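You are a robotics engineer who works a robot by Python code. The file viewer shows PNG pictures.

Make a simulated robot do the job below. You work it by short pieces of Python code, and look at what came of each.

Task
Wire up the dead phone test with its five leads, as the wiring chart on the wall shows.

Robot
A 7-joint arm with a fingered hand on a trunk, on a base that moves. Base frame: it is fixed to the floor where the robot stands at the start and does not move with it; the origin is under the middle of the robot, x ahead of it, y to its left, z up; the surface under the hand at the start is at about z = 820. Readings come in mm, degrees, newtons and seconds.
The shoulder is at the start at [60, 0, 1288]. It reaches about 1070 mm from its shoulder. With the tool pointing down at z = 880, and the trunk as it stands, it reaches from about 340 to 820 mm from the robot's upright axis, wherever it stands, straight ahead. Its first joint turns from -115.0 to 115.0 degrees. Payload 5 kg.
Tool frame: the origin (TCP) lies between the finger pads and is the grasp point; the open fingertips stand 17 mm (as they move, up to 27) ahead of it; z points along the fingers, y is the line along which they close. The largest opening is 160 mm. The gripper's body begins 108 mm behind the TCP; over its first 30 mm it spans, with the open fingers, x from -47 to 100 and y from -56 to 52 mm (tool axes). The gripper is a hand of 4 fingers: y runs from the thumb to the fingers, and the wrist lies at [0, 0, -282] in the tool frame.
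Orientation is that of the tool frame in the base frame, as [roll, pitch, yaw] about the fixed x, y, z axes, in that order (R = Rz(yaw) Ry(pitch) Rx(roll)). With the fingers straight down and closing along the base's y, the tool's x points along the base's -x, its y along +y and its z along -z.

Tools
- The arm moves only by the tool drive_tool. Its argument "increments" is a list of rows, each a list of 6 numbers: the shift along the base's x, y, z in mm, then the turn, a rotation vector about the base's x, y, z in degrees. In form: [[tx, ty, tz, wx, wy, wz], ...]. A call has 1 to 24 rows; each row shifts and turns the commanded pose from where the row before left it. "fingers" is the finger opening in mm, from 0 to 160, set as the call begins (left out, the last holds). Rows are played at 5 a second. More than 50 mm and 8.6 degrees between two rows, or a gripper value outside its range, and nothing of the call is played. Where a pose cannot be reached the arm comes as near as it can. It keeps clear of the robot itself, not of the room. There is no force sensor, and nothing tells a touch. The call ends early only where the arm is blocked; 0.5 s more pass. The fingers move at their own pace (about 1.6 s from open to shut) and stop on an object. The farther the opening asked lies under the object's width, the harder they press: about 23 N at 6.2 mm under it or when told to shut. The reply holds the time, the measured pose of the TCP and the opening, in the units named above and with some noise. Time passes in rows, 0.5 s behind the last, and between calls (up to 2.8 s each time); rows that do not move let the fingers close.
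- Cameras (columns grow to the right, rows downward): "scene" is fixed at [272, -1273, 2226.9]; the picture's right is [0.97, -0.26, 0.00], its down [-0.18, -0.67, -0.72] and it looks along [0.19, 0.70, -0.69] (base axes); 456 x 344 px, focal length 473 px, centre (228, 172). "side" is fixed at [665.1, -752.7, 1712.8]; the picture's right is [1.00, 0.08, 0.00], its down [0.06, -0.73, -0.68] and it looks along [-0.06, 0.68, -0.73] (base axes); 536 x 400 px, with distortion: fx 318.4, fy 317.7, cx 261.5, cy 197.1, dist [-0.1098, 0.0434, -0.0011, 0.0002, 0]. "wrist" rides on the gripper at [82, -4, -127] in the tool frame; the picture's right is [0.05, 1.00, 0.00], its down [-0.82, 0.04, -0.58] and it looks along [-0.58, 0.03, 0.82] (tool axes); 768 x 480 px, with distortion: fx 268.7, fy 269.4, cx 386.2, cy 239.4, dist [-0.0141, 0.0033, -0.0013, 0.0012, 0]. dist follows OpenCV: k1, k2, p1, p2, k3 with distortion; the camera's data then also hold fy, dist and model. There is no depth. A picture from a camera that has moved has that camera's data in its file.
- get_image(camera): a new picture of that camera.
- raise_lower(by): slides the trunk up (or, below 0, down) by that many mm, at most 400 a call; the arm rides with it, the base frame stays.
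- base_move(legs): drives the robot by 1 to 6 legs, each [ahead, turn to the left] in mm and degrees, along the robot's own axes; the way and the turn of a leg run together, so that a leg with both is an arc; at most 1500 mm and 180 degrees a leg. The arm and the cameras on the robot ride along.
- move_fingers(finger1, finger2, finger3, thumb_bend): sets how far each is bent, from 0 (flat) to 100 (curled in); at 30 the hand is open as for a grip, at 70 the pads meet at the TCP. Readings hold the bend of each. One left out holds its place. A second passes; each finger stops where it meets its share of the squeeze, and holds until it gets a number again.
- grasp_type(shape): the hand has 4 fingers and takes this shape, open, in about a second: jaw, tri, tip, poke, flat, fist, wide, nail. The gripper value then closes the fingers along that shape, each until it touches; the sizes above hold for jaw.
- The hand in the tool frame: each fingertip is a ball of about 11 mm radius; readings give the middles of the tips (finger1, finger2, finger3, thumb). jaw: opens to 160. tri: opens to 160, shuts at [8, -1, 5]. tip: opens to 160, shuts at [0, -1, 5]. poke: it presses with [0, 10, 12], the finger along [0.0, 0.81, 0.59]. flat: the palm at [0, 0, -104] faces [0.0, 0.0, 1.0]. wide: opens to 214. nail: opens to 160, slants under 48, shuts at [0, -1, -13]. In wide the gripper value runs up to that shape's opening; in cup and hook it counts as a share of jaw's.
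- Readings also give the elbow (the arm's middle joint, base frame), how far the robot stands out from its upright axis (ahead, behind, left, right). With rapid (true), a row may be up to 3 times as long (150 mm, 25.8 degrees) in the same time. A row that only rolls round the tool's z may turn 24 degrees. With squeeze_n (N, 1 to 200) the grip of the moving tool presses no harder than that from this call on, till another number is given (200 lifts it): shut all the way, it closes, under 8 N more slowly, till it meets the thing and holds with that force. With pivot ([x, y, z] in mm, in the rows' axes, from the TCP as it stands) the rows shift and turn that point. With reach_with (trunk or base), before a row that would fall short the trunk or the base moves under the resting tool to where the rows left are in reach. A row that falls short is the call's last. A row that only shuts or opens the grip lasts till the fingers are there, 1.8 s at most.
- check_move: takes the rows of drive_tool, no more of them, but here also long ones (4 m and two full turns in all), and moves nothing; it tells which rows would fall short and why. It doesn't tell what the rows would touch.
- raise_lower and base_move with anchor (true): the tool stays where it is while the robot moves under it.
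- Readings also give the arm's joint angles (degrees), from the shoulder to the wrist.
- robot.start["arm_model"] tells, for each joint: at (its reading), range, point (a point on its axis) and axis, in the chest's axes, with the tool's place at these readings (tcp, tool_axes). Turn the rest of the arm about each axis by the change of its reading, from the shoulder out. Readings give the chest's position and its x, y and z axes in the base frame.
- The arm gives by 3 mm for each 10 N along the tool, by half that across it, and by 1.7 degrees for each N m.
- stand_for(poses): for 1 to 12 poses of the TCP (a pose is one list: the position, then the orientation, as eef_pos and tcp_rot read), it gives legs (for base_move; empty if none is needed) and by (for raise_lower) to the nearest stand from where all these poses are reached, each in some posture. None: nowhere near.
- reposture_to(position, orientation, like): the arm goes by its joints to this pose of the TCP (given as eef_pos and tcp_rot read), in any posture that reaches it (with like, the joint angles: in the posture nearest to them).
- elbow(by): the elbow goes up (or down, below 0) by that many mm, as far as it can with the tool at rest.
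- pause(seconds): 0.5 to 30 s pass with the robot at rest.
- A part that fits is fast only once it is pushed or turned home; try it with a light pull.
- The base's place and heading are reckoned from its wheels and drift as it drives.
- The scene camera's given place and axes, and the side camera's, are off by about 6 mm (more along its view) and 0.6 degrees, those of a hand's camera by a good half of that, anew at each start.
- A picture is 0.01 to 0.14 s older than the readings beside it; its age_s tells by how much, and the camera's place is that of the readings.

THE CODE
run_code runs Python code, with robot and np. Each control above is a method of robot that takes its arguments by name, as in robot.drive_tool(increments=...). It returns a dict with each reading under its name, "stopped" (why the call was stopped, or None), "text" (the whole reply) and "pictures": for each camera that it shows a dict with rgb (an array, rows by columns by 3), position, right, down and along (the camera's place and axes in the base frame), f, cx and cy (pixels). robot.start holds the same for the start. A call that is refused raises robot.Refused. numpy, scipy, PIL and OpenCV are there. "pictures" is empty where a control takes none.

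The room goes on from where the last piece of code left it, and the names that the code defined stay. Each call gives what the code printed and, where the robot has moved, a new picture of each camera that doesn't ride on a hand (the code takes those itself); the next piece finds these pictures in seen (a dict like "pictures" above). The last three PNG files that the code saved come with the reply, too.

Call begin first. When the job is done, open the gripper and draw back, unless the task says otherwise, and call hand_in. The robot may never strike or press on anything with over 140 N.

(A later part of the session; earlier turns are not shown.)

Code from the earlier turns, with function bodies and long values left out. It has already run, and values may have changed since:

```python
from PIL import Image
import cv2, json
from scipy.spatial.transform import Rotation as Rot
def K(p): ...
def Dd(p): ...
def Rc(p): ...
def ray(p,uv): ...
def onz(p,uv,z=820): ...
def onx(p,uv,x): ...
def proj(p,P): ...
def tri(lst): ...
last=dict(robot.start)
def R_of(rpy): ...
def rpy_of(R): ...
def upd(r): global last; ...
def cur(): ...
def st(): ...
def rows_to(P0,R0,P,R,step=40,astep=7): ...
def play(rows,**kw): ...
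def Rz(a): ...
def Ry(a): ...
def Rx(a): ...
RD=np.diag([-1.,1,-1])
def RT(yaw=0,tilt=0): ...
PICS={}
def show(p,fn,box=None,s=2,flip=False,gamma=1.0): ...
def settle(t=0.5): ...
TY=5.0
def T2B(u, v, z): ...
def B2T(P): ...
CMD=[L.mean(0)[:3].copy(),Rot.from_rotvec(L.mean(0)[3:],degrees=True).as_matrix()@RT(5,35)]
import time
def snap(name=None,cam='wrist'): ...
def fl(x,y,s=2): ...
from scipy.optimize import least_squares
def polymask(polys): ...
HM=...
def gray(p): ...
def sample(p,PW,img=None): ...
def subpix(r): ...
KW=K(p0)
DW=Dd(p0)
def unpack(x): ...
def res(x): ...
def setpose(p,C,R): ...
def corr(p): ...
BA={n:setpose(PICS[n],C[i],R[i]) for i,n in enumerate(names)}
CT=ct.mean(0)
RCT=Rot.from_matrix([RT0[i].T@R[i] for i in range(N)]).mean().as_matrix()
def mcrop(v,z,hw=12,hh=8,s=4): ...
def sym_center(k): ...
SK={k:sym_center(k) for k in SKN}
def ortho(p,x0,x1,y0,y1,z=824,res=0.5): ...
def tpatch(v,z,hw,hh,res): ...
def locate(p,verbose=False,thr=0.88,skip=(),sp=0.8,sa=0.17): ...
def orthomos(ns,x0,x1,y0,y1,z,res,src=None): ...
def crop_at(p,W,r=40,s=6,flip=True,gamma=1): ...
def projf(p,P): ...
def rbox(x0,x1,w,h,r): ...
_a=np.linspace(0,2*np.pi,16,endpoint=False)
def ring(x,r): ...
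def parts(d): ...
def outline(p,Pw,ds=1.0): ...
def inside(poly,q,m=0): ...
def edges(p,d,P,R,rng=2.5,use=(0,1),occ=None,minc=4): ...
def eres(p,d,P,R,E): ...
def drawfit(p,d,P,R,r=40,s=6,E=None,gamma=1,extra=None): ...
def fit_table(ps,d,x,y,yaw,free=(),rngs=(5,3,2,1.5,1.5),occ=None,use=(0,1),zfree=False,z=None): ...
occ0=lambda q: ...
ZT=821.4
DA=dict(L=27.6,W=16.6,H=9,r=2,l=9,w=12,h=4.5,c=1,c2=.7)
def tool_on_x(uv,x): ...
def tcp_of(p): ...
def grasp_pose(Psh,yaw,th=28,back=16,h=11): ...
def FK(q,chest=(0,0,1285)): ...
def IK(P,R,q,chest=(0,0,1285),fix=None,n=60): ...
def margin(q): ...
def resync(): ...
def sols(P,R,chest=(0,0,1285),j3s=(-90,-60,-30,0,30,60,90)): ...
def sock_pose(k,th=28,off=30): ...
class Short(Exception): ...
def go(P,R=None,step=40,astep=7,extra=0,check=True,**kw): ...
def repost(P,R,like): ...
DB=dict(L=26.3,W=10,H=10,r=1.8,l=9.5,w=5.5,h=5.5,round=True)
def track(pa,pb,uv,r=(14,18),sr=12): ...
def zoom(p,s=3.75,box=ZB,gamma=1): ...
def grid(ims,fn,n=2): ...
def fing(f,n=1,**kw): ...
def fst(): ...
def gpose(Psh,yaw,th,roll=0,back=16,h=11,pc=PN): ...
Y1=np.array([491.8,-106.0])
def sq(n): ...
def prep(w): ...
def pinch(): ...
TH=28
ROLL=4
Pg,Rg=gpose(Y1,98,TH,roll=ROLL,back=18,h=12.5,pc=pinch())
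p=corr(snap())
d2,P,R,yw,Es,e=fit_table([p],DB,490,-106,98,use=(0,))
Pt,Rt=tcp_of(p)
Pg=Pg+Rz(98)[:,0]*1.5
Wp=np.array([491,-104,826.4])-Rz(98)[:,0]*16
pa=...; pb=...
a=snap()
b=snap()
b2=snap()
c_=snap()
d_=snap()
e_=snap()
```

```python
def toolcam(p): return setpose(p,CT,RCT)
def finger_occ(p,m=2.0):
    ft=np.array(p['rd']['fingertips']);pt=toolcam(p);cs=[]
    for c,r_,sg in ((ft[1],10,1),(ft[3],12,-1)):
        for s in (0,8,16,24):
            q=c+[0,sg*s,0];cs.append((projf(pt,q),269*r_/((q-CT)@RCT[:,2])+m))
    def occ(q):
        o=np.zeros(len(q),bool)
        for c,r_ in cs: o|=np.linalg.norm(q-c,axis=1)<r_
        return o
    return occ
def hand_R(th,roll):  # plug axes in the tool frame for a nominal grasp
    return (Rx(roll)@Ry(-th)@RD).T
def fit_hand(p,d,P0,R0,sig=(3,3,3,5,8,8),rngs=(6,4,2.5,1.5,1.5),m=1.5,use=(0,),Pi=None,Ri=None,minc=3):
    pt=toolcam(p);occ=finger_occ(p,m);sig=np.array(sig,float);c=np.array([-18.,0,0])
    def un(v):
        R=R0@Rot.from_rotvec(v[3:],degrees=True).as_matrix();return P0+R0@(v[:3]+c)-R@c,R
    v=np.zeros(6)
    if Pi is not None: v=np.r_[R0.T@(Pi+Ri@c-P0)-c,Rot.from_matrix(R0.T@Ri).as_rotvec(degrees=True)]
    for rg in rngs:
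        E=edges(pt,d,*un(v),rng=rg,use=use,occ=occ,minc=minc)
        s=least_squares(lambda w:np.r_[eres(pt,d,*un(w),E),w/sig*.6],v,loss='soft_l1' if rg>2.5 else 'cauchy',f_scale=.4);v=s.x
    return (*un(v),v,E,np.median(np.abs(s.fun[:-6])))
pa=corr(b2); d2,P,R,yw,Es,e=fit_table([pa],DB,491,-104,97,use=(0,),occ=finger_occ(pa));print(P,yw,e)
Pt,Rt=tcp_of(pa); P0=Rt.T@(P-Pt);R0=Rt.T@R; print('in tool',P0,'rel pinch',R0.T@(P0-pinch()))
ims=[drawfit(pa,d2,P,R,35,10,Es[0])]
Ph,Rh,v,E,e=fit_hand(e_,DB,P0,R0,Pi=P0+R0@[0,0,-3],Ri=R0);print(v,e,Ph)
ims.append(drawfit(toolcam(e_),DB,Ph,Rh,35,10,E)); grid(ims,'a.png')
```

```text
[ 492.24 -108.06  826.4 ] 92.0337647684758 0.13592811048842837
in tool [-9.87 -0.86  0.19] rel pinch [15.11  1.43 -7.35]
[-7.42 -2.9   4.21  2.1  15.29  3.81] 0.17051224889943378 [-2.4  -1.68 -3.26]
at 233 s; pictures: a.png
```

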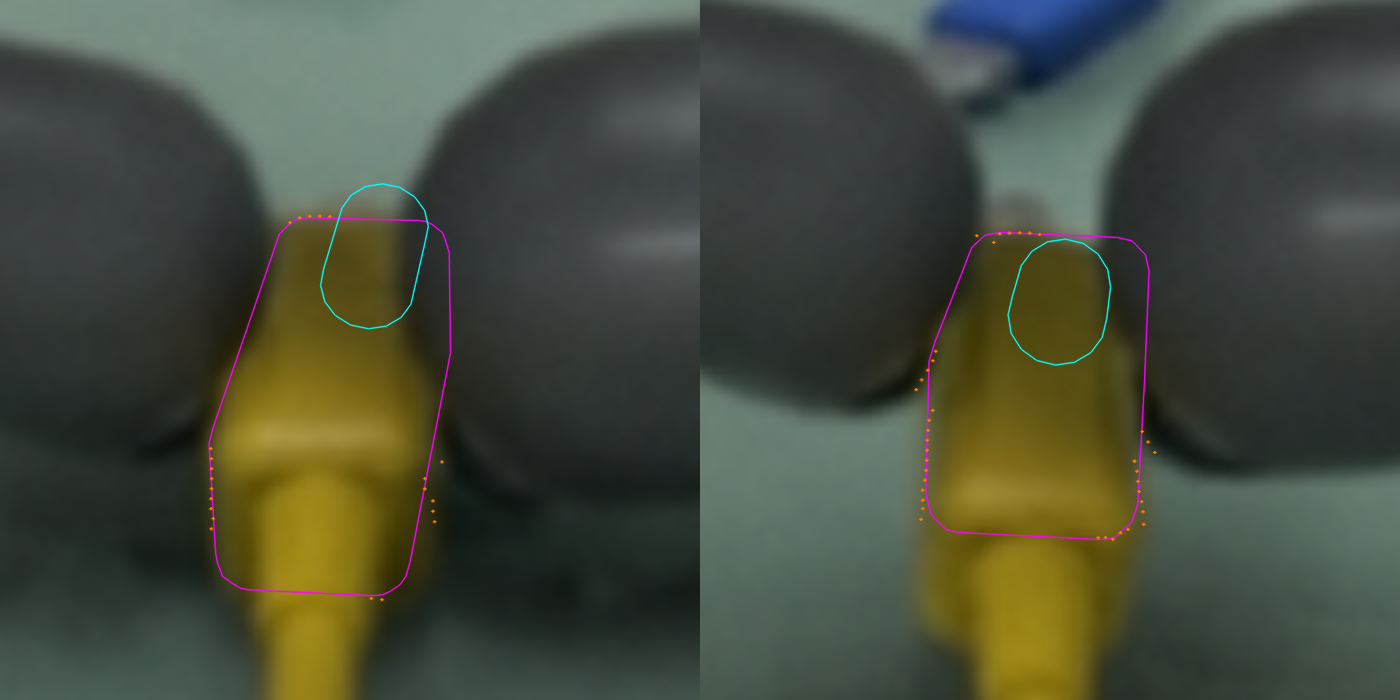

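```python
def sd_rbox(q,c,hs,r):
    a=np.abs(q-c)-(hs-r); return np.sqrt((np.maximum(a,0)**2).sum(1))+np.minimum(a.max(1),0)-r
def sdf3(q,d):
    f=np.float32
    b=sd_rbox(q,f([-d['L']/2,0,0]),f([d['L']/2,d['W']/2,d['H']/2]),f(d['r']))
    rad=np.sqrt(q[:,1]**2+q[:,2]**2);x=q[:,0]
    if d.get('round'):
        rr=1.5;a=np.stack([rad-d['w']/2+rr,np.abs(x-(d['l']-3)/2)-(d['l']+3)/2+rr],1);t=np.sqrt((np.maximum(a,0)**2).sum(1))+np.minimum(a.max(1),0)-rr
    else:
        t=sd_rbox(q,f([(d['l']-3)/2,0,0]),f([(d['l']+3)/2,d['w']/2,d['h']/2]),f(.6))
        t=np.maximum(t,(np.abs(q[:,2])-d['h']/2+(x-d['l']+1.5)*.5)*.9);t=np.maximum(t,(np.abs(q[:,1])-d['w']/2+(x-d['l']+1.5)*.5)*.9)
    s=-x-d['L'];bl=d.get('bl',10.)
    bo=np.maximum(rad-(d.get('b0',3.4)+(d.get('b1',2.6)-d.get('b0',3.4))*s/bl),np.abs(s-bl/2+1)-bl/2-1)
    ca=np.maximum(rad-d.get('cr',2.),np.abs(s-bl-10)-12)
    return np.stack([b,t,np.minimum(bo,ca)],1)
class Fitter:
    def __init__(s,p,d,P,R,mask=None,ss=3,mg=5,blur=.75):
        s.p=p;s.ss=ss;s.blur=blur
        pts=np.vstack(parts(d)[:2]+[ring(-d['L']-13,3)])@R.T+P;uv=projf(p,pts)
        s.x0,s.y0=np.maximum(np.floor(uv.min(0)-mg-3).astype(int),0);s.x1,s.y1=np.minimum(np.ceil(uv.max(0)+mg+3).astype(int),[768,480])
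        s.w,s.h=s.x1-s.x0,s.y1-s.y0
        U,V=np.meshgrid(s.x0-.5+(np.arange(s.w*ss)+.5)/ss,s.y0-.5+(np.arange(s.h*ss)+.5)/ss)
        n=cv2.undistortPoints(np.stack([U,V],-1).reshape(-1,1,2),KW,DW)[:,0];dr=np.c_[n,np.ones(len(n))]@Rc(p).T
        s.dr=dr/np.linalg.norm(dr,axis=1)[:,None]
        s.img=p['rgb'][s.y0:s.y1,s.x0:s.x1].astype(np.float32).reshape(-1,3)
        m=np.zeros((s.h,s.w),np.uint8)
        for q in parts(d)[:2]+[np.vstack([ring(-d['L'],3.4),ring(-d['L']-11,2.6)])]:
            cv2.fillConvexPoly(m,np.round(outline(p,q@R.T+P)[1]-[s.x0,s.y0]).astype(np.int32),1)
        m=cv2.dilate(m,cv2.getStructuringElement(cv2.MORPH_ELLIPSE,(2*mg+1,2*mg+1)))>0
        if mask is not None: m&=~mask[s.y0:s.y1,s.x0:s.x1]
        s.m=m.ravel()
        u,v=np.meshgrid(np.linspace(-1,1,s.w),np.linspace(-1,1,s.h))
        s.bgb=np.stack([np.exp(-((u-a)**2/.5+(v-b)**2/.3)) for a in(-.7,0,.7) for b in(-.9,-.45,0,.45,.9)],-1).astype(np.float32)
        s.act=np.where(cv2.resize(cv2.dilate(m.astype(np.uint8),np.ones((5,5),np.uint8)),None,fx=ss,fy=ss,interpolation=cv2.INTER_NEAREST).ravel())[0]
    def basis(s,d,P,R):
        o=(R.T@(s.p['position']-P)).astype(np.float32);dr=(s.dr[s.act]@R).astype(np.float32)
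        t=np.full(len(dr),np.linalg.norm(o+[d['L']/2,0,0])-d['L']/2-24,np.float32);tm=t[0]+d['L']+50
        ix=np.arange(len(dr));hit=np.zeros(len(dr),bool)
        for it in range(45):
            dd=sdf3(o+dr[ix]*t[ix,None],d).min(1);t[ix]+=np.maximum(dd,0)*1.0
            h=dd<.02;hit[ix[h]]=True;t[ix]+=.015;ix=ix[~h&(t[ix]<tm)]
            if not len(ix):break
        q=o+dr[hit]*t[hit,None];D=sdf3(q,d);k=D.argmin(1)
        g=np.stack([sdf3(q+e,d).min(1)-sdf3(q-e,d).min(1) for e in np.eye(3,dtype=np.float32)*.1],1);g/=np.linalg.norm(g,axis=1)[:,None]+1e-9
        nx,ny,nz=g.T;x=q[:,0]/d['L']+.5;y=q[:,1]/d['W']*2;z=q[:,2]/d['H']*2;one=np.ones(len(q),np.float32)
        cols=[c*(k==0) for c in(one,nx,ny,nz,nx*nz,ny*nz,ny*ny,nx*nx,x,x*x,x**3,z*(1-nz),y*y,y,y*y*x)]+[c*(k==1) for c in(one,nz,nx)]+[c*(k==2) for c in(one,nz,ny,ny*ny,x+1,nx)]
        A=np.zeros((len(s.dr),len(cols)+1),np.float32);A[s.act[hit]]=np.stack(cols+[one],1)
        A=cv2.resize(A.reshape(s.h*s.ss,s.w*s.ss,-1)[...,:].copy(),(s.w,s.h),interpolation=cv2.INTER_AREA) if A.shape[1]<=4 else A.reshape(s.h,s.ss,s.w,s.ss,-1).mean((1,3))
        cov=A[...,-1];bg=(1-cov)[...,None]*np.concatenate([s.bgb,cv2.GaussianBlur(cov,(0,0),3.5)[...,None]],-1)
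        A=np.concatenate([A[...,:-1],bg],-1)
        return cv2.GaussianBlur(A,(0,0),s.blur).reshape(s.h*s.w,-1)[s.m].astype(float)
    def solve(s,A,w=None):
        y=s.img[s.m];w=np.ones(len(y)) if w is None else w
        Aw=A*w[:,None];c=np.linalg.solve(Aw.T@A+.02*np.eye(A.shape[1]),Aw.T@y);return y-A@c,c
def rfit(Fs,un,v,steps,sig,it=8,verbose=False):
    v=np.array(v,float);steps=np.array(steps,float);sig=np.array(sig,float);ws=[None]*len(Fs)
    for i in range(it):
        rs=[];Js=[]
        for j,F in enumerate(Fs):
            A=F.basis(*un(v,j));r,c=F.solve(A,ws[j]);e=np.linalg.norm(r,axis=1);sc=max(2.5*np.median(e),3)
            ws[j]=w=1/(1+(e/sc)**2);r,c=F.solve(A,w);sw=np.sqrt(w)[:,None]/sc*.8
            J=[]
            for k in range(len(v)):
                dv=np.zeros(len(v));dv[k]=steps[k]
                J.append(((F.solve(F.basis(*un(v+dv,j)),w)[0]-F.solve(F.basis(*un(v-dv,j)),w)[0])*sw).ravel()/(2*steps[k]))
            rs.append((r*sw).ravel());Js.append(np.array(J).T);F.r=r
        r=np.concatenate(rs);J=np.vstack(Js);H=J.T@J+np.diag(1/sig**2)
        dv=-np.linalg.solve(H,J.T@r+v/sig**2)*1.3;v+=dv
        if verbose: print(i,v,np.median(e))
        if np.abs(dv/steps).max()<.15: break
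    return v,np.sqrt(np.diag(np.linalg.inv(H))),np.median(e)
def fitview(F,s=7,gamma=.7):
    a=F.img.copy();b=a*0;b[F.m]=a[F.m]-F.r
    f=lambda x:cv2.resize((255*(x.reshape(F.h,F.w,3)[::-1,::-1].clip(0,255)/255)**gamma).astype(np.uint8),None,fx=s,fy=s,interpolation=cv2.INTER_CUBIC)
    return np.hstack([f(a),f(b)])
def padrow(ims):
    h=max(i.shape[0] for i in ims);return np.hstack([np.pad(i,((0,h-i.shape[0]),(0,6),(0,0))) for i in ims])
def padcol(ims):
    w=max(i.shape[1] for i in ims);return np.vstack([np.pad(i,((0,6),(0,w-i.shape[1]),(0,0))) for i in ims])
def calib_dims(d,ps,x,y,yaw,free,it=7):
    d=dict(d,bl=d.get('bl',10.),b0=d.get('b0',3.4),b1=d.get('b1',2.6),cr=d.get('cr',2.))
    def un(v,j):
        dd=dict(d);dd.update({k:d[k]+float(a) for k,a in zip(free,v[4:])});return dd,np.array([x+v[0],y+v[1],ZT+dd['H']/2+v[3]]),Rz(yaw+v[2])
    v=np.zeros(4+len(free))
    for rep in range(2):
        Fs=[Fitter(p,*un(v,0),mask=HM) for p in ps]
        v,sd,e=rfit(Fs,un,v,[.2,.2,.6,.2]+[.25]*len(free),[3,3,5,.5]+[1.5]*len(free),it=it//2+1)
    dd,P,R=un(v,0);print({k:round(a,2) for k,a in dd.items()},P,yaw+v[2],v[3],'sd',sd,e)
    return dd,padrow([fitview(F,3) for F in Fs])
t0=time.time()
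dA,i1=calib_dims(DA,[BA[n] for n in('dev6','dev7','c1')],621.6,-307.1,109.8,('L','W','H','r','l','bl','b0','b1'));print(time.time()-t0)
Image.fromarray(i1).save('a.png')
```

```text
{'L': 28.4, 'W': 17.33, 'H': 9.85, 'r': 2.73, 'l': 8.56, 'w': 12, 'h': 4.5, 'c': 1, 'c2': 0.7, 'bl': 9.14, 'b0': 3.77, 'b1': 2.65, 'cr': 2.0} [ 621.62 -306.54  825.48] 109.41444420689206 -0.8478302602814551 sd [0.03 0.03 0.03 0.05 0.04 0.03 0.06 0.04 0.04 0.08 0.04 0.03] 3.7971260103636677
110.42168760299683
at 233 s; pictures: a.png
```

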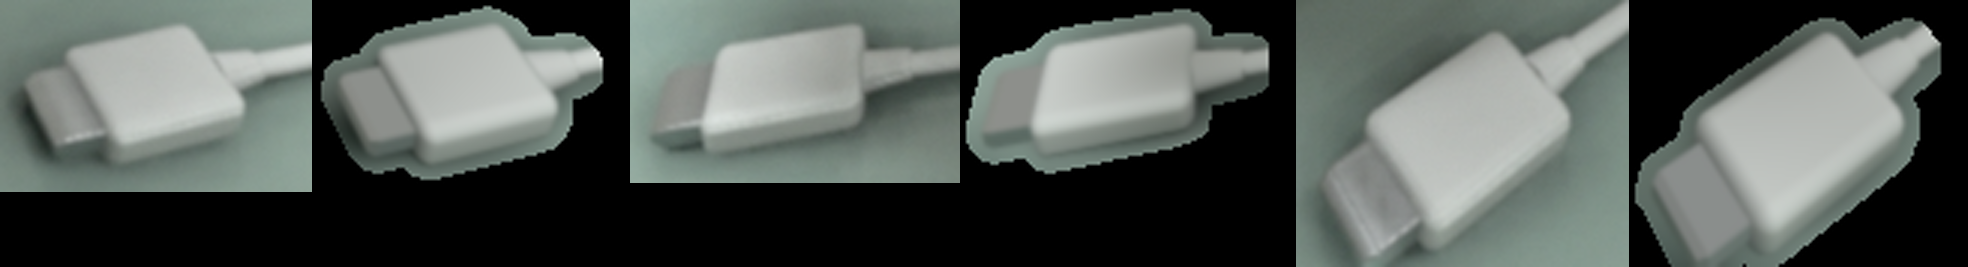

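```python
DA=dict(L=28.1,W=17,H=9.3,r=2.4,l=8.8,w=12,h=4.5,c=1,c2=.7,bl=9.1,b0=3.6,b1=2.6,cr=2.)
DB=dict(L=26.5,W=10.7,H=10.7,r=2.3,l=9.5,w=5.5,h=5.5,round=True,bl=9.1,b0=3.6,b1=2.6,cr=2.)
t0=time.time()
dB,i1=calib_dims(DB,[BA[n] for n in('top1','top2','top3')]+[locate(PICS['y1a'],True)],491.5,-106.3,98.3,('L','W','H','r','l','b0'),it=5);print(time.time()-t0)
Image.fromarray(i1).save('a.png')
def fmask(p,m=1.5):
    U,V=np.meshgrid(np.arange(768),np.arange(480));return finger_occ(p,m)(np.c_[U.ravel(),V.ravel()]).reshape(480,768)
CP=np.array([-18.,0,0])
def hfit(p,d,P0,R0,sig=(2,2,2,6,8,8),it=6,reps=2,m=1.0,mask=None,v0=None):
    pt=toolcam(p);mask=fmask(p,m) if mask is None else mask
    def un(v,j):
        R=R0@Rot.from_rotvec(v[3:],degrees=True).as_matrix();return d,P0+R0@(v[:3]+CP)-R@CP,R
    v=np.zeros(6) if v0 is None else np.array(v0,float)
    for rep in range(reps):
        F=Fitter(pt,*un(v,0),mask=mask,blur=(1.2 if rep<reps-1 else .8))
        v,sd,e=rfit([F],un,v,[.4,.2,.2,1.5,.8,.6],sig,it=it)
    print('hfit',v,'sd',sd,'e',round(e,1));return un(v,0)[1],un(v,0)[2],F
R0=hand_R(TH,ROLL);P0=pinch()+R0@[19,0,-10]
Ph,Rh,F=hfit(e_,dB,P0,R0);print(time.time()-t0,Rh.T@(Ph-pinch()))
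Image.fromarray(padrow([fitview(F,9),drawfit(toolcam(e_),dB,Ph,Rh,35,9,gamma=.7)])).save('b.png')
```

```text
locate n 11 d [ 0.55 -0.11 -0.17 -0.08 -0.13  0.01] rms 0.07753993665028058
{'L': 28.2, 'W': 11.43, 'H': 11.54, 'r': 2.76, 'l': 8.5, 'w': 5.5, 'h': 5.5, 'round': 1, 'bl': 9.1, 'b0': 3.71, 'b1': 2.6, 'cr': 2.0} [ 491.75 -105.22  826.1 ] 98.36741153229468 -1.0746409792852425 sd [0.02 0.04 0.05 0.08 0.09 0.08 0.11 0.08 0.08 0.08] 3.702888952506587
33.97940635681152
hfit [-1.67  0.26 -0.5   9.18  9.49  0.31] sd [0.82 0.13 0.45 1.45 0.44 0.34] e 7.1
47.143245220184326 [ 19.06  -1.42 -10.37]
at 233 s; pictures: a.png, b.png
```

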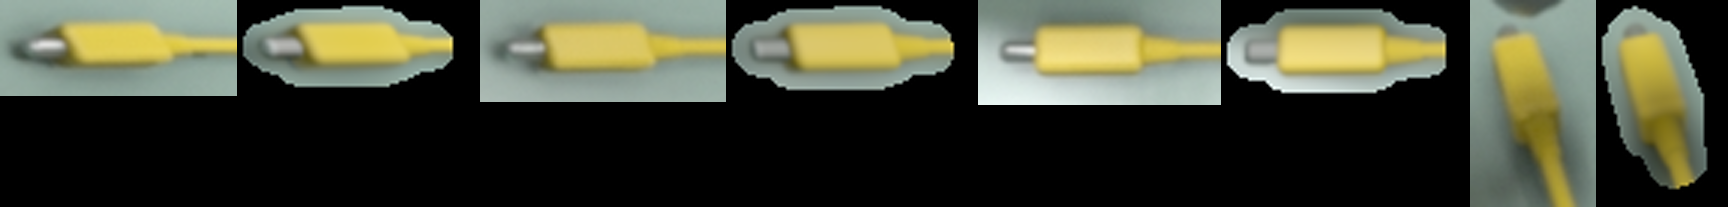

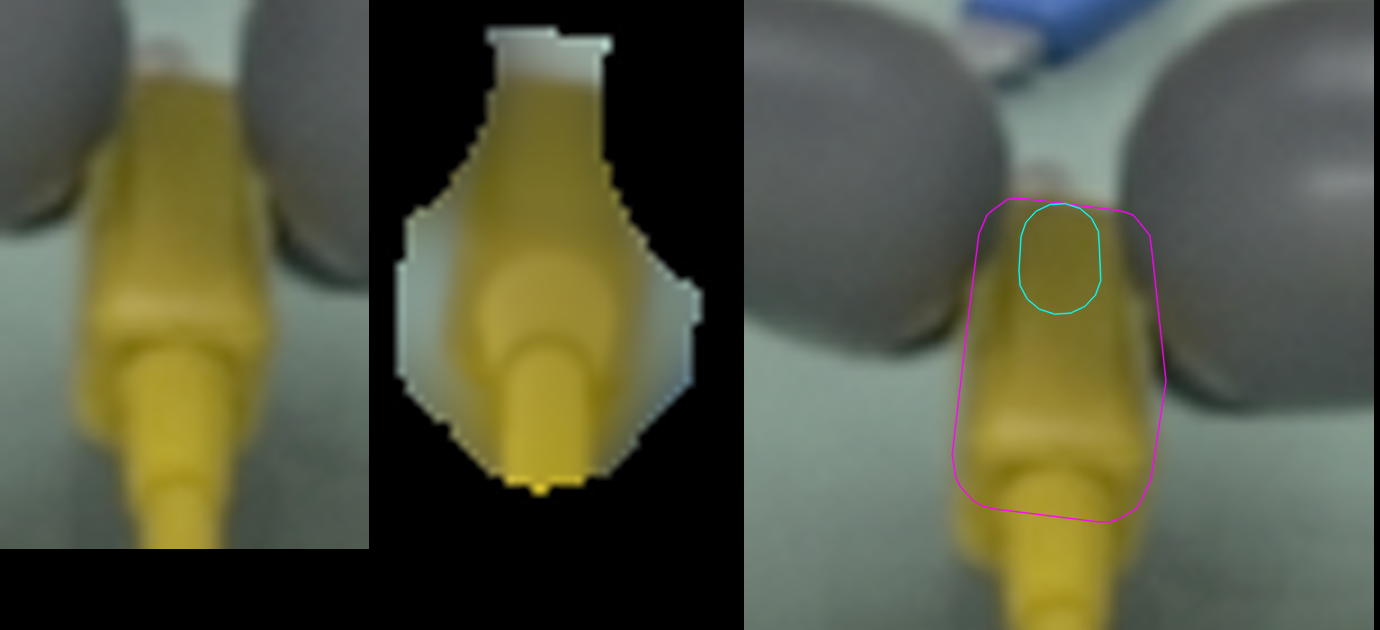

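```python
ZT=821.1
DB=dict(L=28,W=11,H=11,r=2.5,l=8.8,w=5.5,h=5.5,round=True,bl=9.1,b0=3.65,b1=2.6,cr=2.)
def hcoarse(p,d,P0,R0,m=1.0,zs=np.arange(-4,4.1,1),ps=np.arange(-15,15.1,3),ys=(-2,-1,0,1,2),yaws=(-6,-3,0,3,6)):
    pt=toolcam(p);F=Fitter(pt,d,P0,R0,mask=fmask(p,m),ss=2,mg=9,blur=1.0)
    def cost(v):
        R=R0@Rot.from_rotvec(v[3:],degrees=True).as_matrix();r,_=F.solve(F.basis(d,P0+R0@(v[:3]+CP)-R@CP,R));return np.mean(np.log1p((np.linalg.norm(r,axis=1)/6)**2))
    v=np.zeros(6)
    for rep in range(2):
        c=[(cost(np.array([0,v[1],z,0,a,v[5]])),z,a) for z in (zs if rep==0 else v[2]+np.arange(-1,1.1,.5)) for a in (ps if rep==0 else v[4]+np.arange(-3,3.1,1.5))];_,v[2],v[4]=min(c)
        c=[(cost(np.array([0,y,v[2],0,v[4],a])),y,a) for y in (ys if rep==0 else v[1]+np.array([-.5,0,.5])) for a in (yaws if rep==0 else v[5]+np.array([-1.5,0,1.5]))];cc,v[1],v[5]=min(c)
    print('coarse',v,cc);return v
def hshow(p,d,Ph,Rh,F,fn='b.png'):
    Image.fromarray(padrow([fitview(F,8),drawfit(toolcam(p),d,Ph,Rh,38,8,gamma=.7)])).save(fn)
t0=time.time()
v0=hcoarse(e_,DB,P0,R0)
Ph,Rh,F=hfit(e_,DB,P0,R0,v0=v0,reps=1,it=8);print(time.time()-t0,Rh.T@(Ph-pinch()));hshow(e_,DB,Ph,Rh,F)
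```

```text
coarse [ 0.  1. -5.  0. -6.  3.] 1.1685874469019784
hfit [-1.25  0.98 -4.02  8.44 -5.18  2.94] sd [0.4  0.05 0.22 0.74 0.31 0.13] e 4.8
14.966545343399048 [ 16.48  -1.04 -13.93]
at 233 s; pictures: b.png
```

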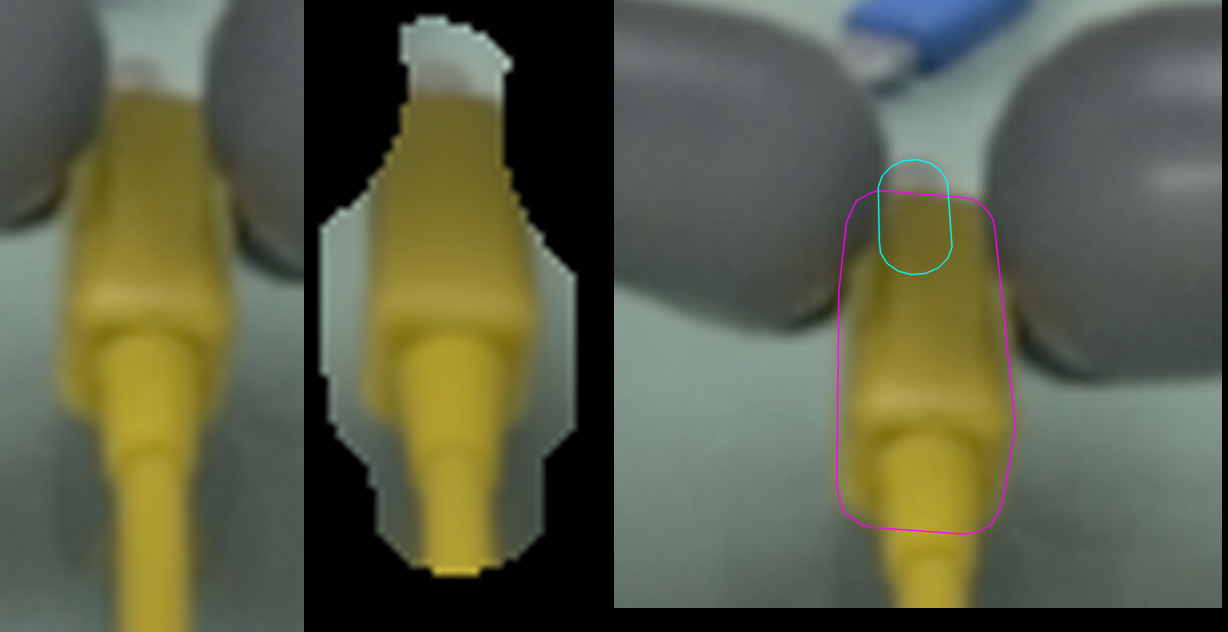

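```python
go(Pg+[0,0,9],Rg,step=6); go(Pg+[0,0,0],Rg,step=2); settle(); a=snap(); fst()
go(Pg+[0,0,1.2],Rg); sq(10)
upd(robot.move_fingers(finger2=100,thumb_bend=100)); settle(); fst(); b=snap()
go(Pg+[0,0,3],Rg); settle(); fst(); b2=snap()
go(Pg+[0,0,8],Rg,step=2); settle(); fst(); c_=snap()
go(Pg+[0,0,20],Rg,step=6); settle(); fst(); d_=snap()
settle(3); e_=snap()
grid([zoom(q,3.4) for q in (a,b,b2,c_,d_,e_)],'a.png')
```

```text
z [493.5, -116.6, 824.5] w 129.3 [1.0, 74.0, 100.0, 62.0] [[29.9, 125.4, -15.3], [-0.4, 14.6, -13.9], [-30.6, -24.3, -52.0], [-0.1, -15.4, -13.5]]
  z [496.1, -116.4, 824.0] w 130.8 [0.0, 73.0, 100.0, 64.0] [[29.5, 128.0, -17.1], [-0.3, 15.1, -12.3], [-30.6, -24.3, -52.0], [0.2, -14.5, -12.4]]
  z [494.2, -116.9, 824.6] w 130.6 [0.0, 73.0, 100.0, 64.0] [[29.5, 128.0, -17.1], [-0.3, 15.1, -12.3], [-30.6, -24.3, -52.0], [-0.4, -13.1, -12.0]]
  z [493.2, -115.6, 829.3] w 129.4 [0.0, 72.0, 100.0, 64.0] [[29.5, 128.0, -17.1], [-0.2, 15.2, -10.9], [-30.6, -24.3, -52.0], [-0.4, -12.9, -12.4]]
  z [493.7, -116.7, 841.7] w 129.3 [0.0, 72.0, 100.0, 64.0] [[29.5, 128.0, -17.1], [-0.2, 15.2, -10.9], [-30.6, -24.3, -52.0], [0.4, -12.6, -12.4]]
at 245 s; pictures: scene, side, a.png
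```

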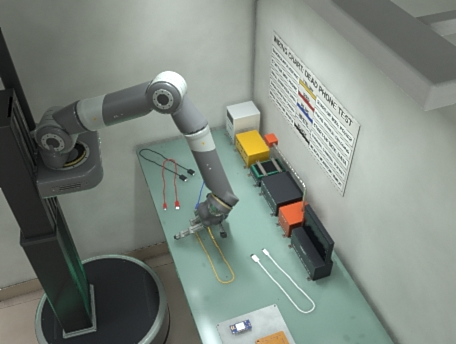

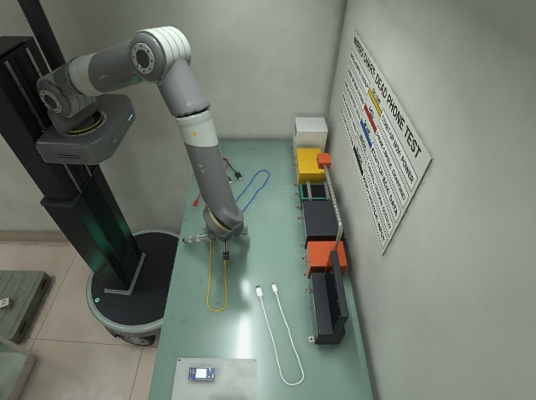

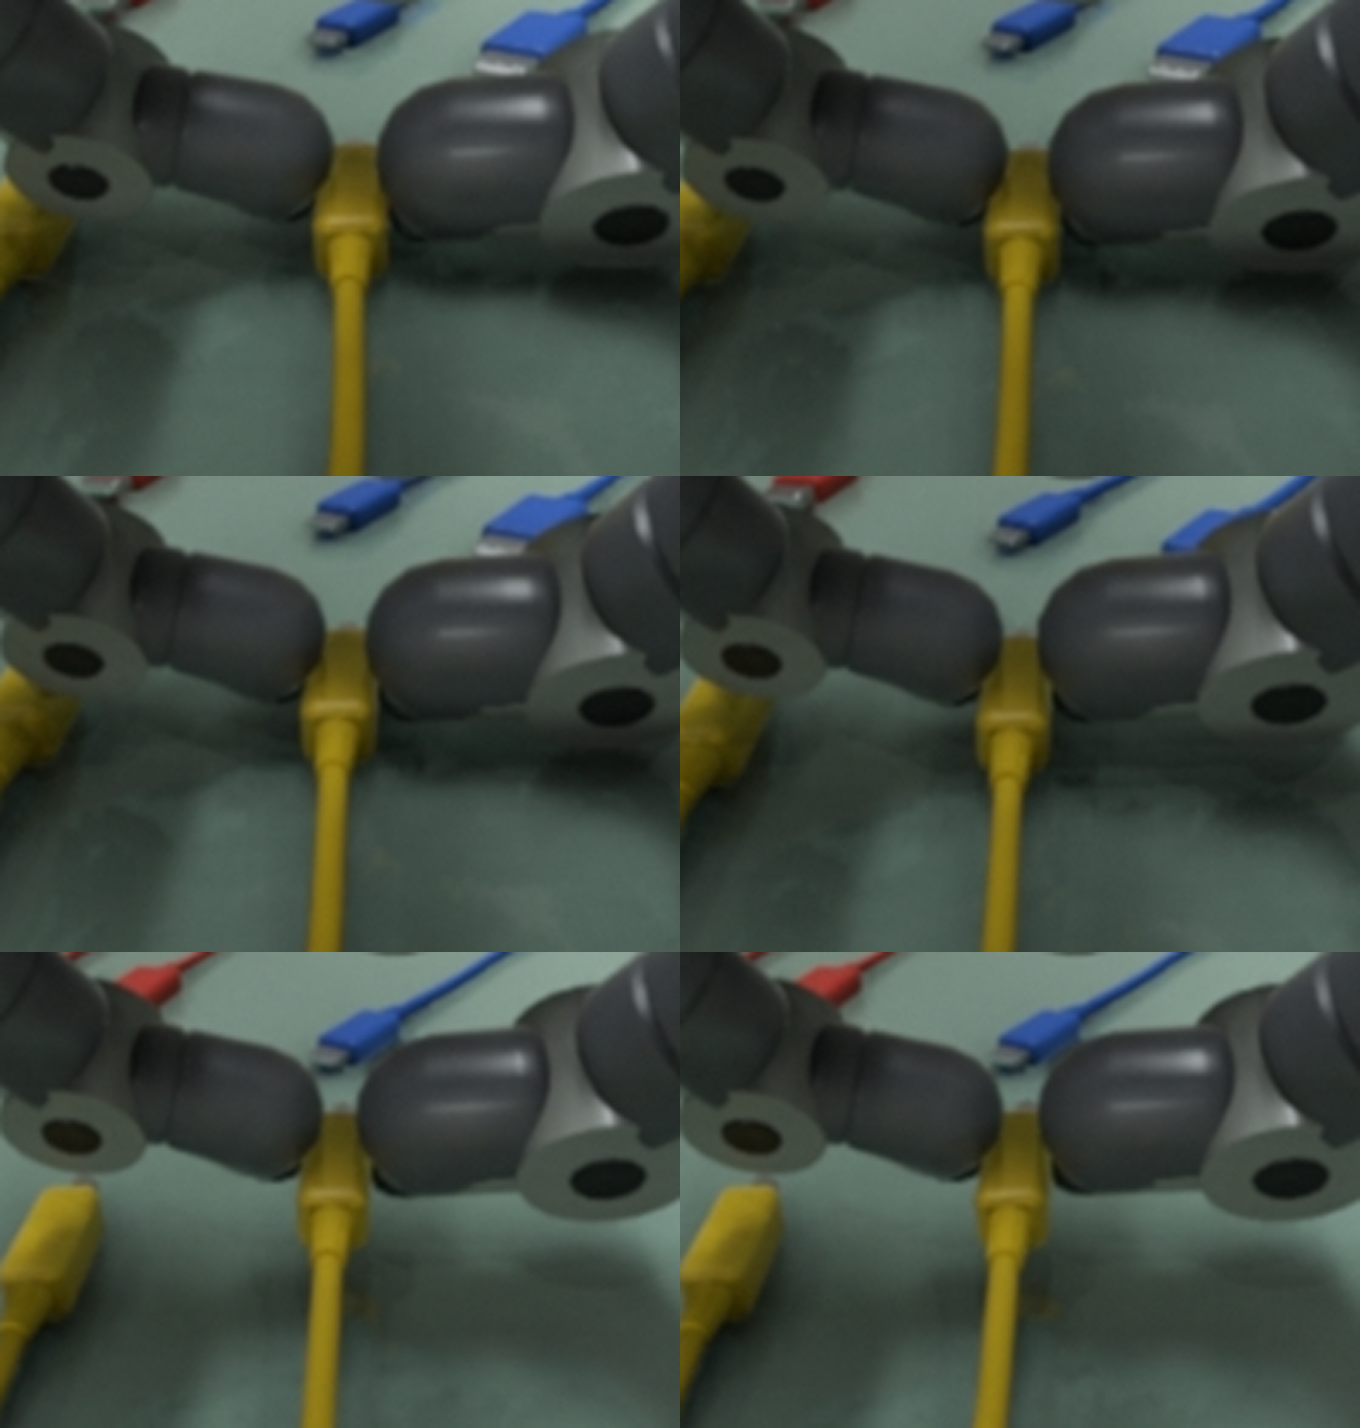

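```python
def hand_fit(p,d,P0=None,R0=None,coarse=True,fn='b.png',**kw):
    global Ph,Rh,HP,HF
    if P0 is None: P0,R0=Ph,Rh
    v0=hcoarse(p,d,P0,R0,**kw) if coarse else None
    Ph,Rh,HF=hfit(p,d,P0,R0,v0=v0,reps=1,it=8);HP=p
    ft=np.array(p['rd']['fingertips']);pc=(ft[1]+ft[3])/2+[0,1,0]
    Rw=Rh.T  # tool axes in plug frame
    print('shoulder rel pinch',Rh.T@(Ph-pc),'hand tilt,roll,yaw rel plug',Rot.from_matrix(Rw@RD.T).as_euler('yxz',degrees=True)*[-1,1,1])
    if fn: hshow(p,d,Ph,Rh,HF,fn)
hand_fit(e_,DB,pinch()+hand_R(TH,ROLL)@[17,0,-11],hand_R(TH,ROLL))
```

```text
coarse [ 0.   1.5 -1.   0.  -3.  -1.5] 0.8093892858895892
hfit [ 0.58  1.49 -1.49 -1.33 -2.03 -1.55] sd [0.4  0.06 0.24 0.67 0.29 0.14] e 4.1
shoulder rel pinch [ 17.09   1.76 -12.43] hand tilt,roll,yaw rel plug [25.98  5.35  1.39]
at 245 s; pictures: b.png
```

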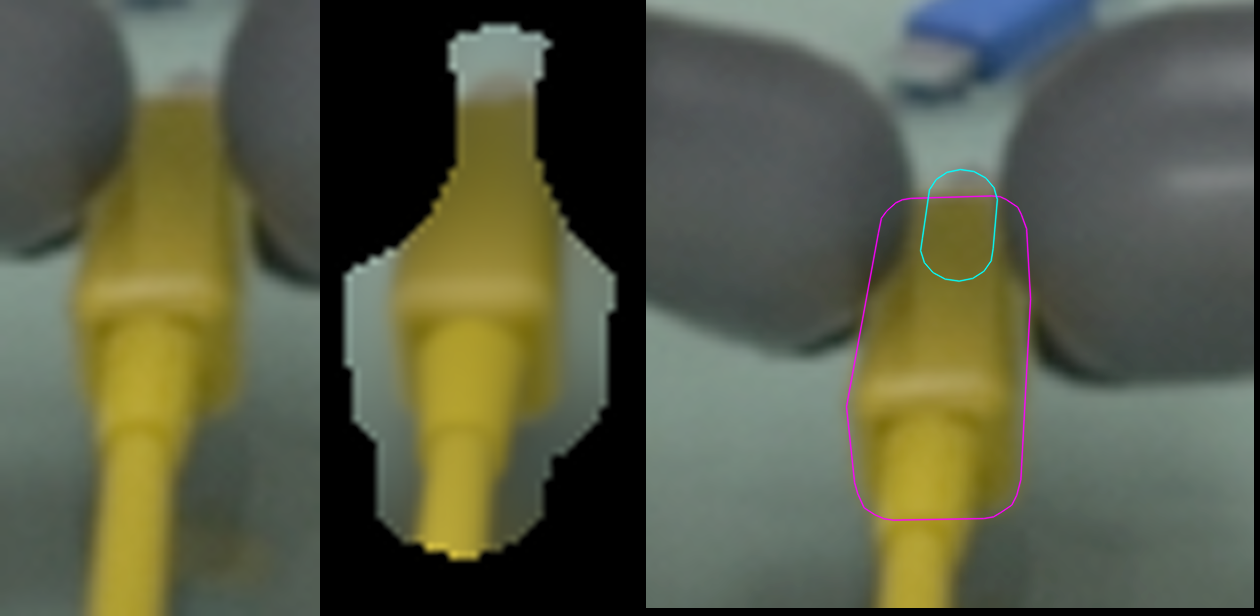

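```python
def plug_target(k,d,gap,dv=0,dz=0,pitch=0,yaw=0,roll=0):
    # TCP pose that puts the plug's tip end `gap` mm before the face
    Rp=Rz(TY+yaw)@Ry(-pitch)@Rx(roll); tip=T2B(SK[k][0]-gap,SK[k][1]+dv,SK[k][2]+dz)
    R=Rp@Rh.T; return tip-Rp[:,0]*d['l']-R@Ph,R
go(CMD[0]+[0,0,45],step=10)
go([520,60,900],Rz(-25)@CMD[1],step=18,astep=3); st(); a=snap()
P,R=plug_target('pow',DB,70,dz=15)
go(P,R,step=15,astep=4); st(); b=snap()
P,R=plug_target('pow',DB,30)
go(P,R,step=10); settle(1); st(); fst(); p=snap('y1pow'); show(p,'b.png',flip=True)
grid([zoom(q,2.5) for q in (a,b,p)],'a.png',3)
```

```text
t 249.0 pos [519.1, 59.7, 898.6] rot [175.6, 27.7, -109.0] w 129.8 J [5.9, 47.5, -3.7, 118.9, -101.0, -38.4, -45.9] elb [368.4, -36.4, 1520.3] chest [-0.0, 0.0, 1289.1]
t 252.8 pos [635.0, 247.4, 883.1] rot [174.0, 25.6, -176.3] w 129.3 J [-32.1, 52.9, -8.6, 107.6, -16.2, -7.5, -46.3] elb [345.2, 173.8, 1490.9] chest [0.1, 0.3, 1289.1]
t 255.3 pos [676.9, 250.8, 868.6] rot [174.0, 25.7, -176.2] w 129.5 J [-27.7, 57.3, -5.5, 99.0, -19.6, -2.9, -48.2] elb [369.5, 158.1, 1465.2] chest [0.1, 0.3, 1289.1]
  z [676.9, 250.8, 868.6] w 129.5 [0.0, 72.0, 100.0, 64.0] [[29.5, 128.0, -17.1], [-0.2, 15.2, -10.9], [-30.6, -24.3, -52.0], [0.0, -13.2, -11.1]]
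at 255 s; pictures: scene, side, b.png, a.png
```

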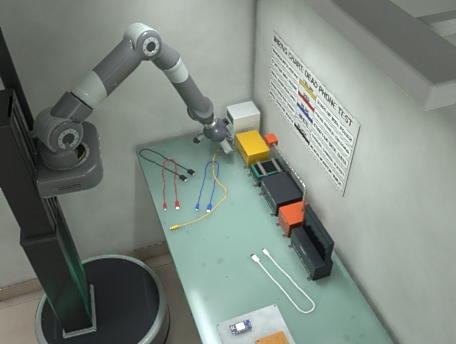

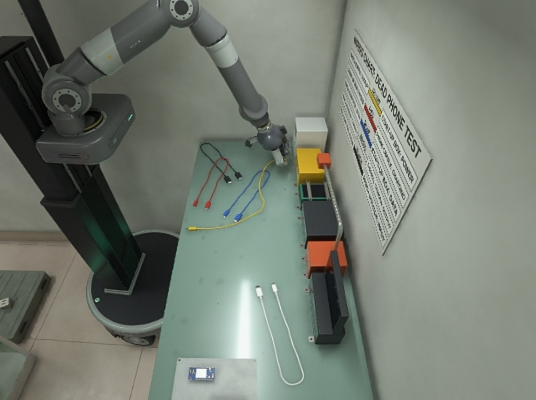

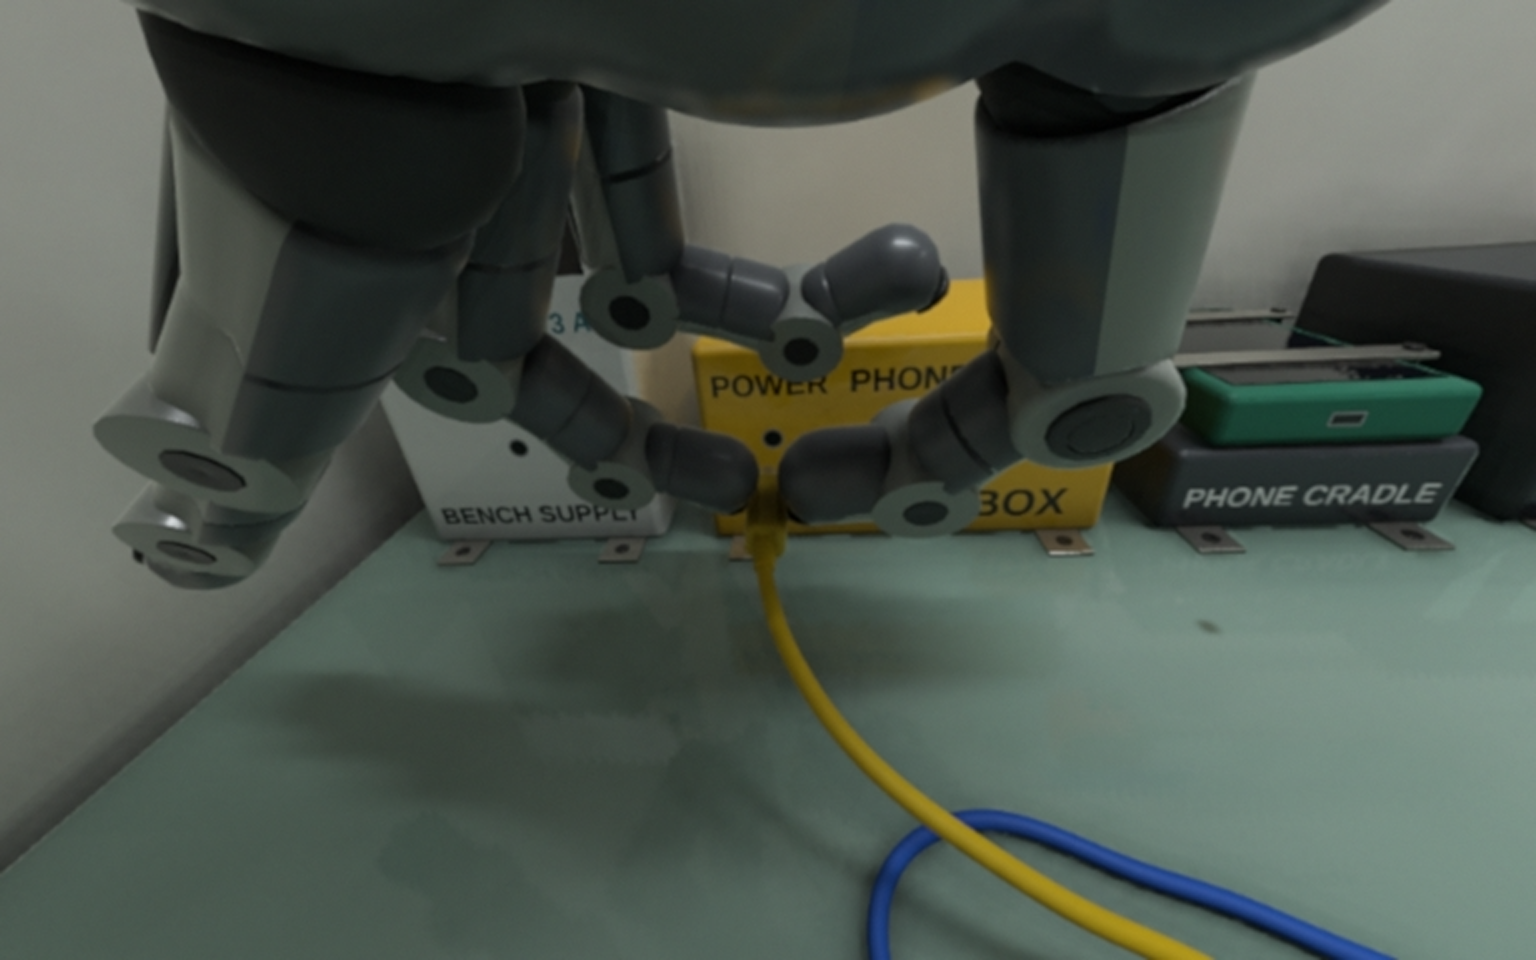

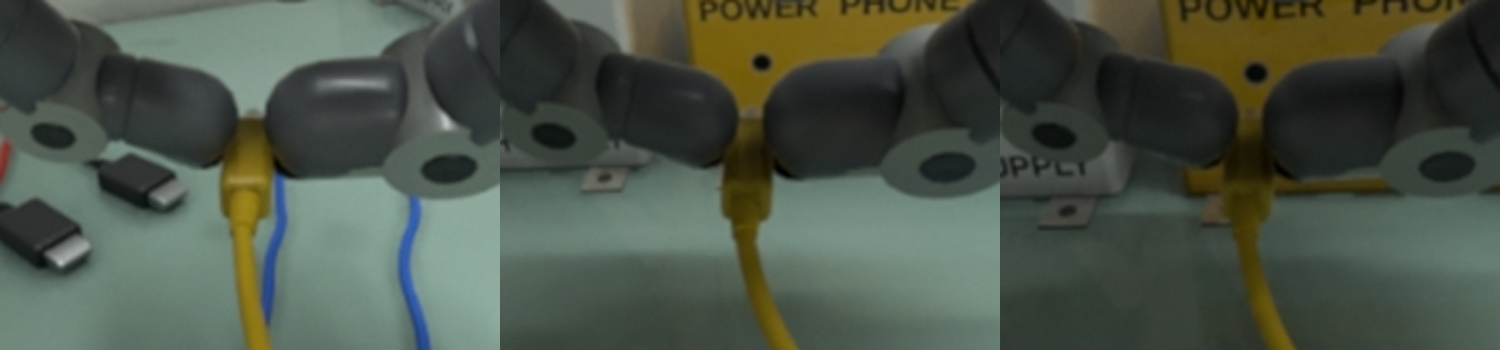

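```python
def tip_state(p,k,d,verbose=True):
    q=locate(p,verbose,skip=(k,),thr=.85);Pt,Rt=tcp_of(q)
    Rp=Rz(-TY)@Rt@Rh;tip=B2T(Pt+Rt@(Ph+Rh[:,0]*d['l']))-SK[k]
    ang=Rot.from_matrix(Rp).as_euler('xyz',degrees=True)*[1,-1,1]
    if verbose: print('tip(u,v,z)',tip,'roll,pitch,yaw',ang,'tcp-cmd',B2T(Pt-CMD[0]))
    return q,tip,ang
def sock_outline(k):
    w,h={'sup':(6.5,6.5),'pow':(6.5,6.5),'pho':(13.2,5.7),'cdat':(13.2,5.7),'cam':(13.2,5.7),'scr':(15.2,5.7),'mon':(15.2,5.7)}.get(k,(9.6,3.8))
    if w==h: o=np.c_[np.zeros(16),np.cos(_a)*w/2,np.sin(_a)*w/2]
    else: o=np.array([[0,-w/2,-h/2],[0,w/2,-h/2],[0,w/2,h/2],[0,-w/2,h/2]])
    return (SK[k]+o)@Rz(TY).T
def view_sock(q,k,d,r=36,s=9,lines=True,gamma=None):
    Pt,Rt=tcp_of(q);P=Pt+Rt@Ph;R=Rt@Rh
    im,_=crop_at(q,P-R[:,0]*8,r,s)
    hi=np.percentile(im,99);qq=dict(q);qq['rgb']=(255*np.clip(q['rgb']/max(hi,60),0,1)**.75).astype(np.uint8)
    return drawfit(qq,d,P,R,r,s,extra=[sock_outline(k)]) if lines else crop_at(qq,P-R[:,0]*8,r,s)[0]
hand_fit(p,DB,zs=np.arange(-2,2.1,1),ps=np.arange(-6,6.1,3))
q,tip,ang=tip_state(p,'pow',DB)
grid([view_sock(q,'pow',DB),view_sock(q,'pow',DB,lines=False)],'a.png')
```

```text
coarse [ 0.   1.5 -1.   0.  -3.   7.5] 0.9875515865920533
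hfit [ 0.17  1.13 -1.37  5.3   0.48  6.89] sd [0.53 0.12 0.34 1.45 0.75 0.31] e 5.0
shoulder rel pinch [ 17.28   1.85 -13.14] hand tilt,roll,yaw rel plug [26.65  0.07 -5.48]
locate n 11 d [ 0.44 -0.47  0.4  -0.07  0.04  0.07] rms 0.1217950465850212
tip(u,v,z) [-28.52   3.74  -0.84] roll,pitch,yaw [ 5.38 -0.37  7.  ] tcp-cmd [ 1.53 -0.64  0.68]
at 255 s; pictures: b.png, a.png
```

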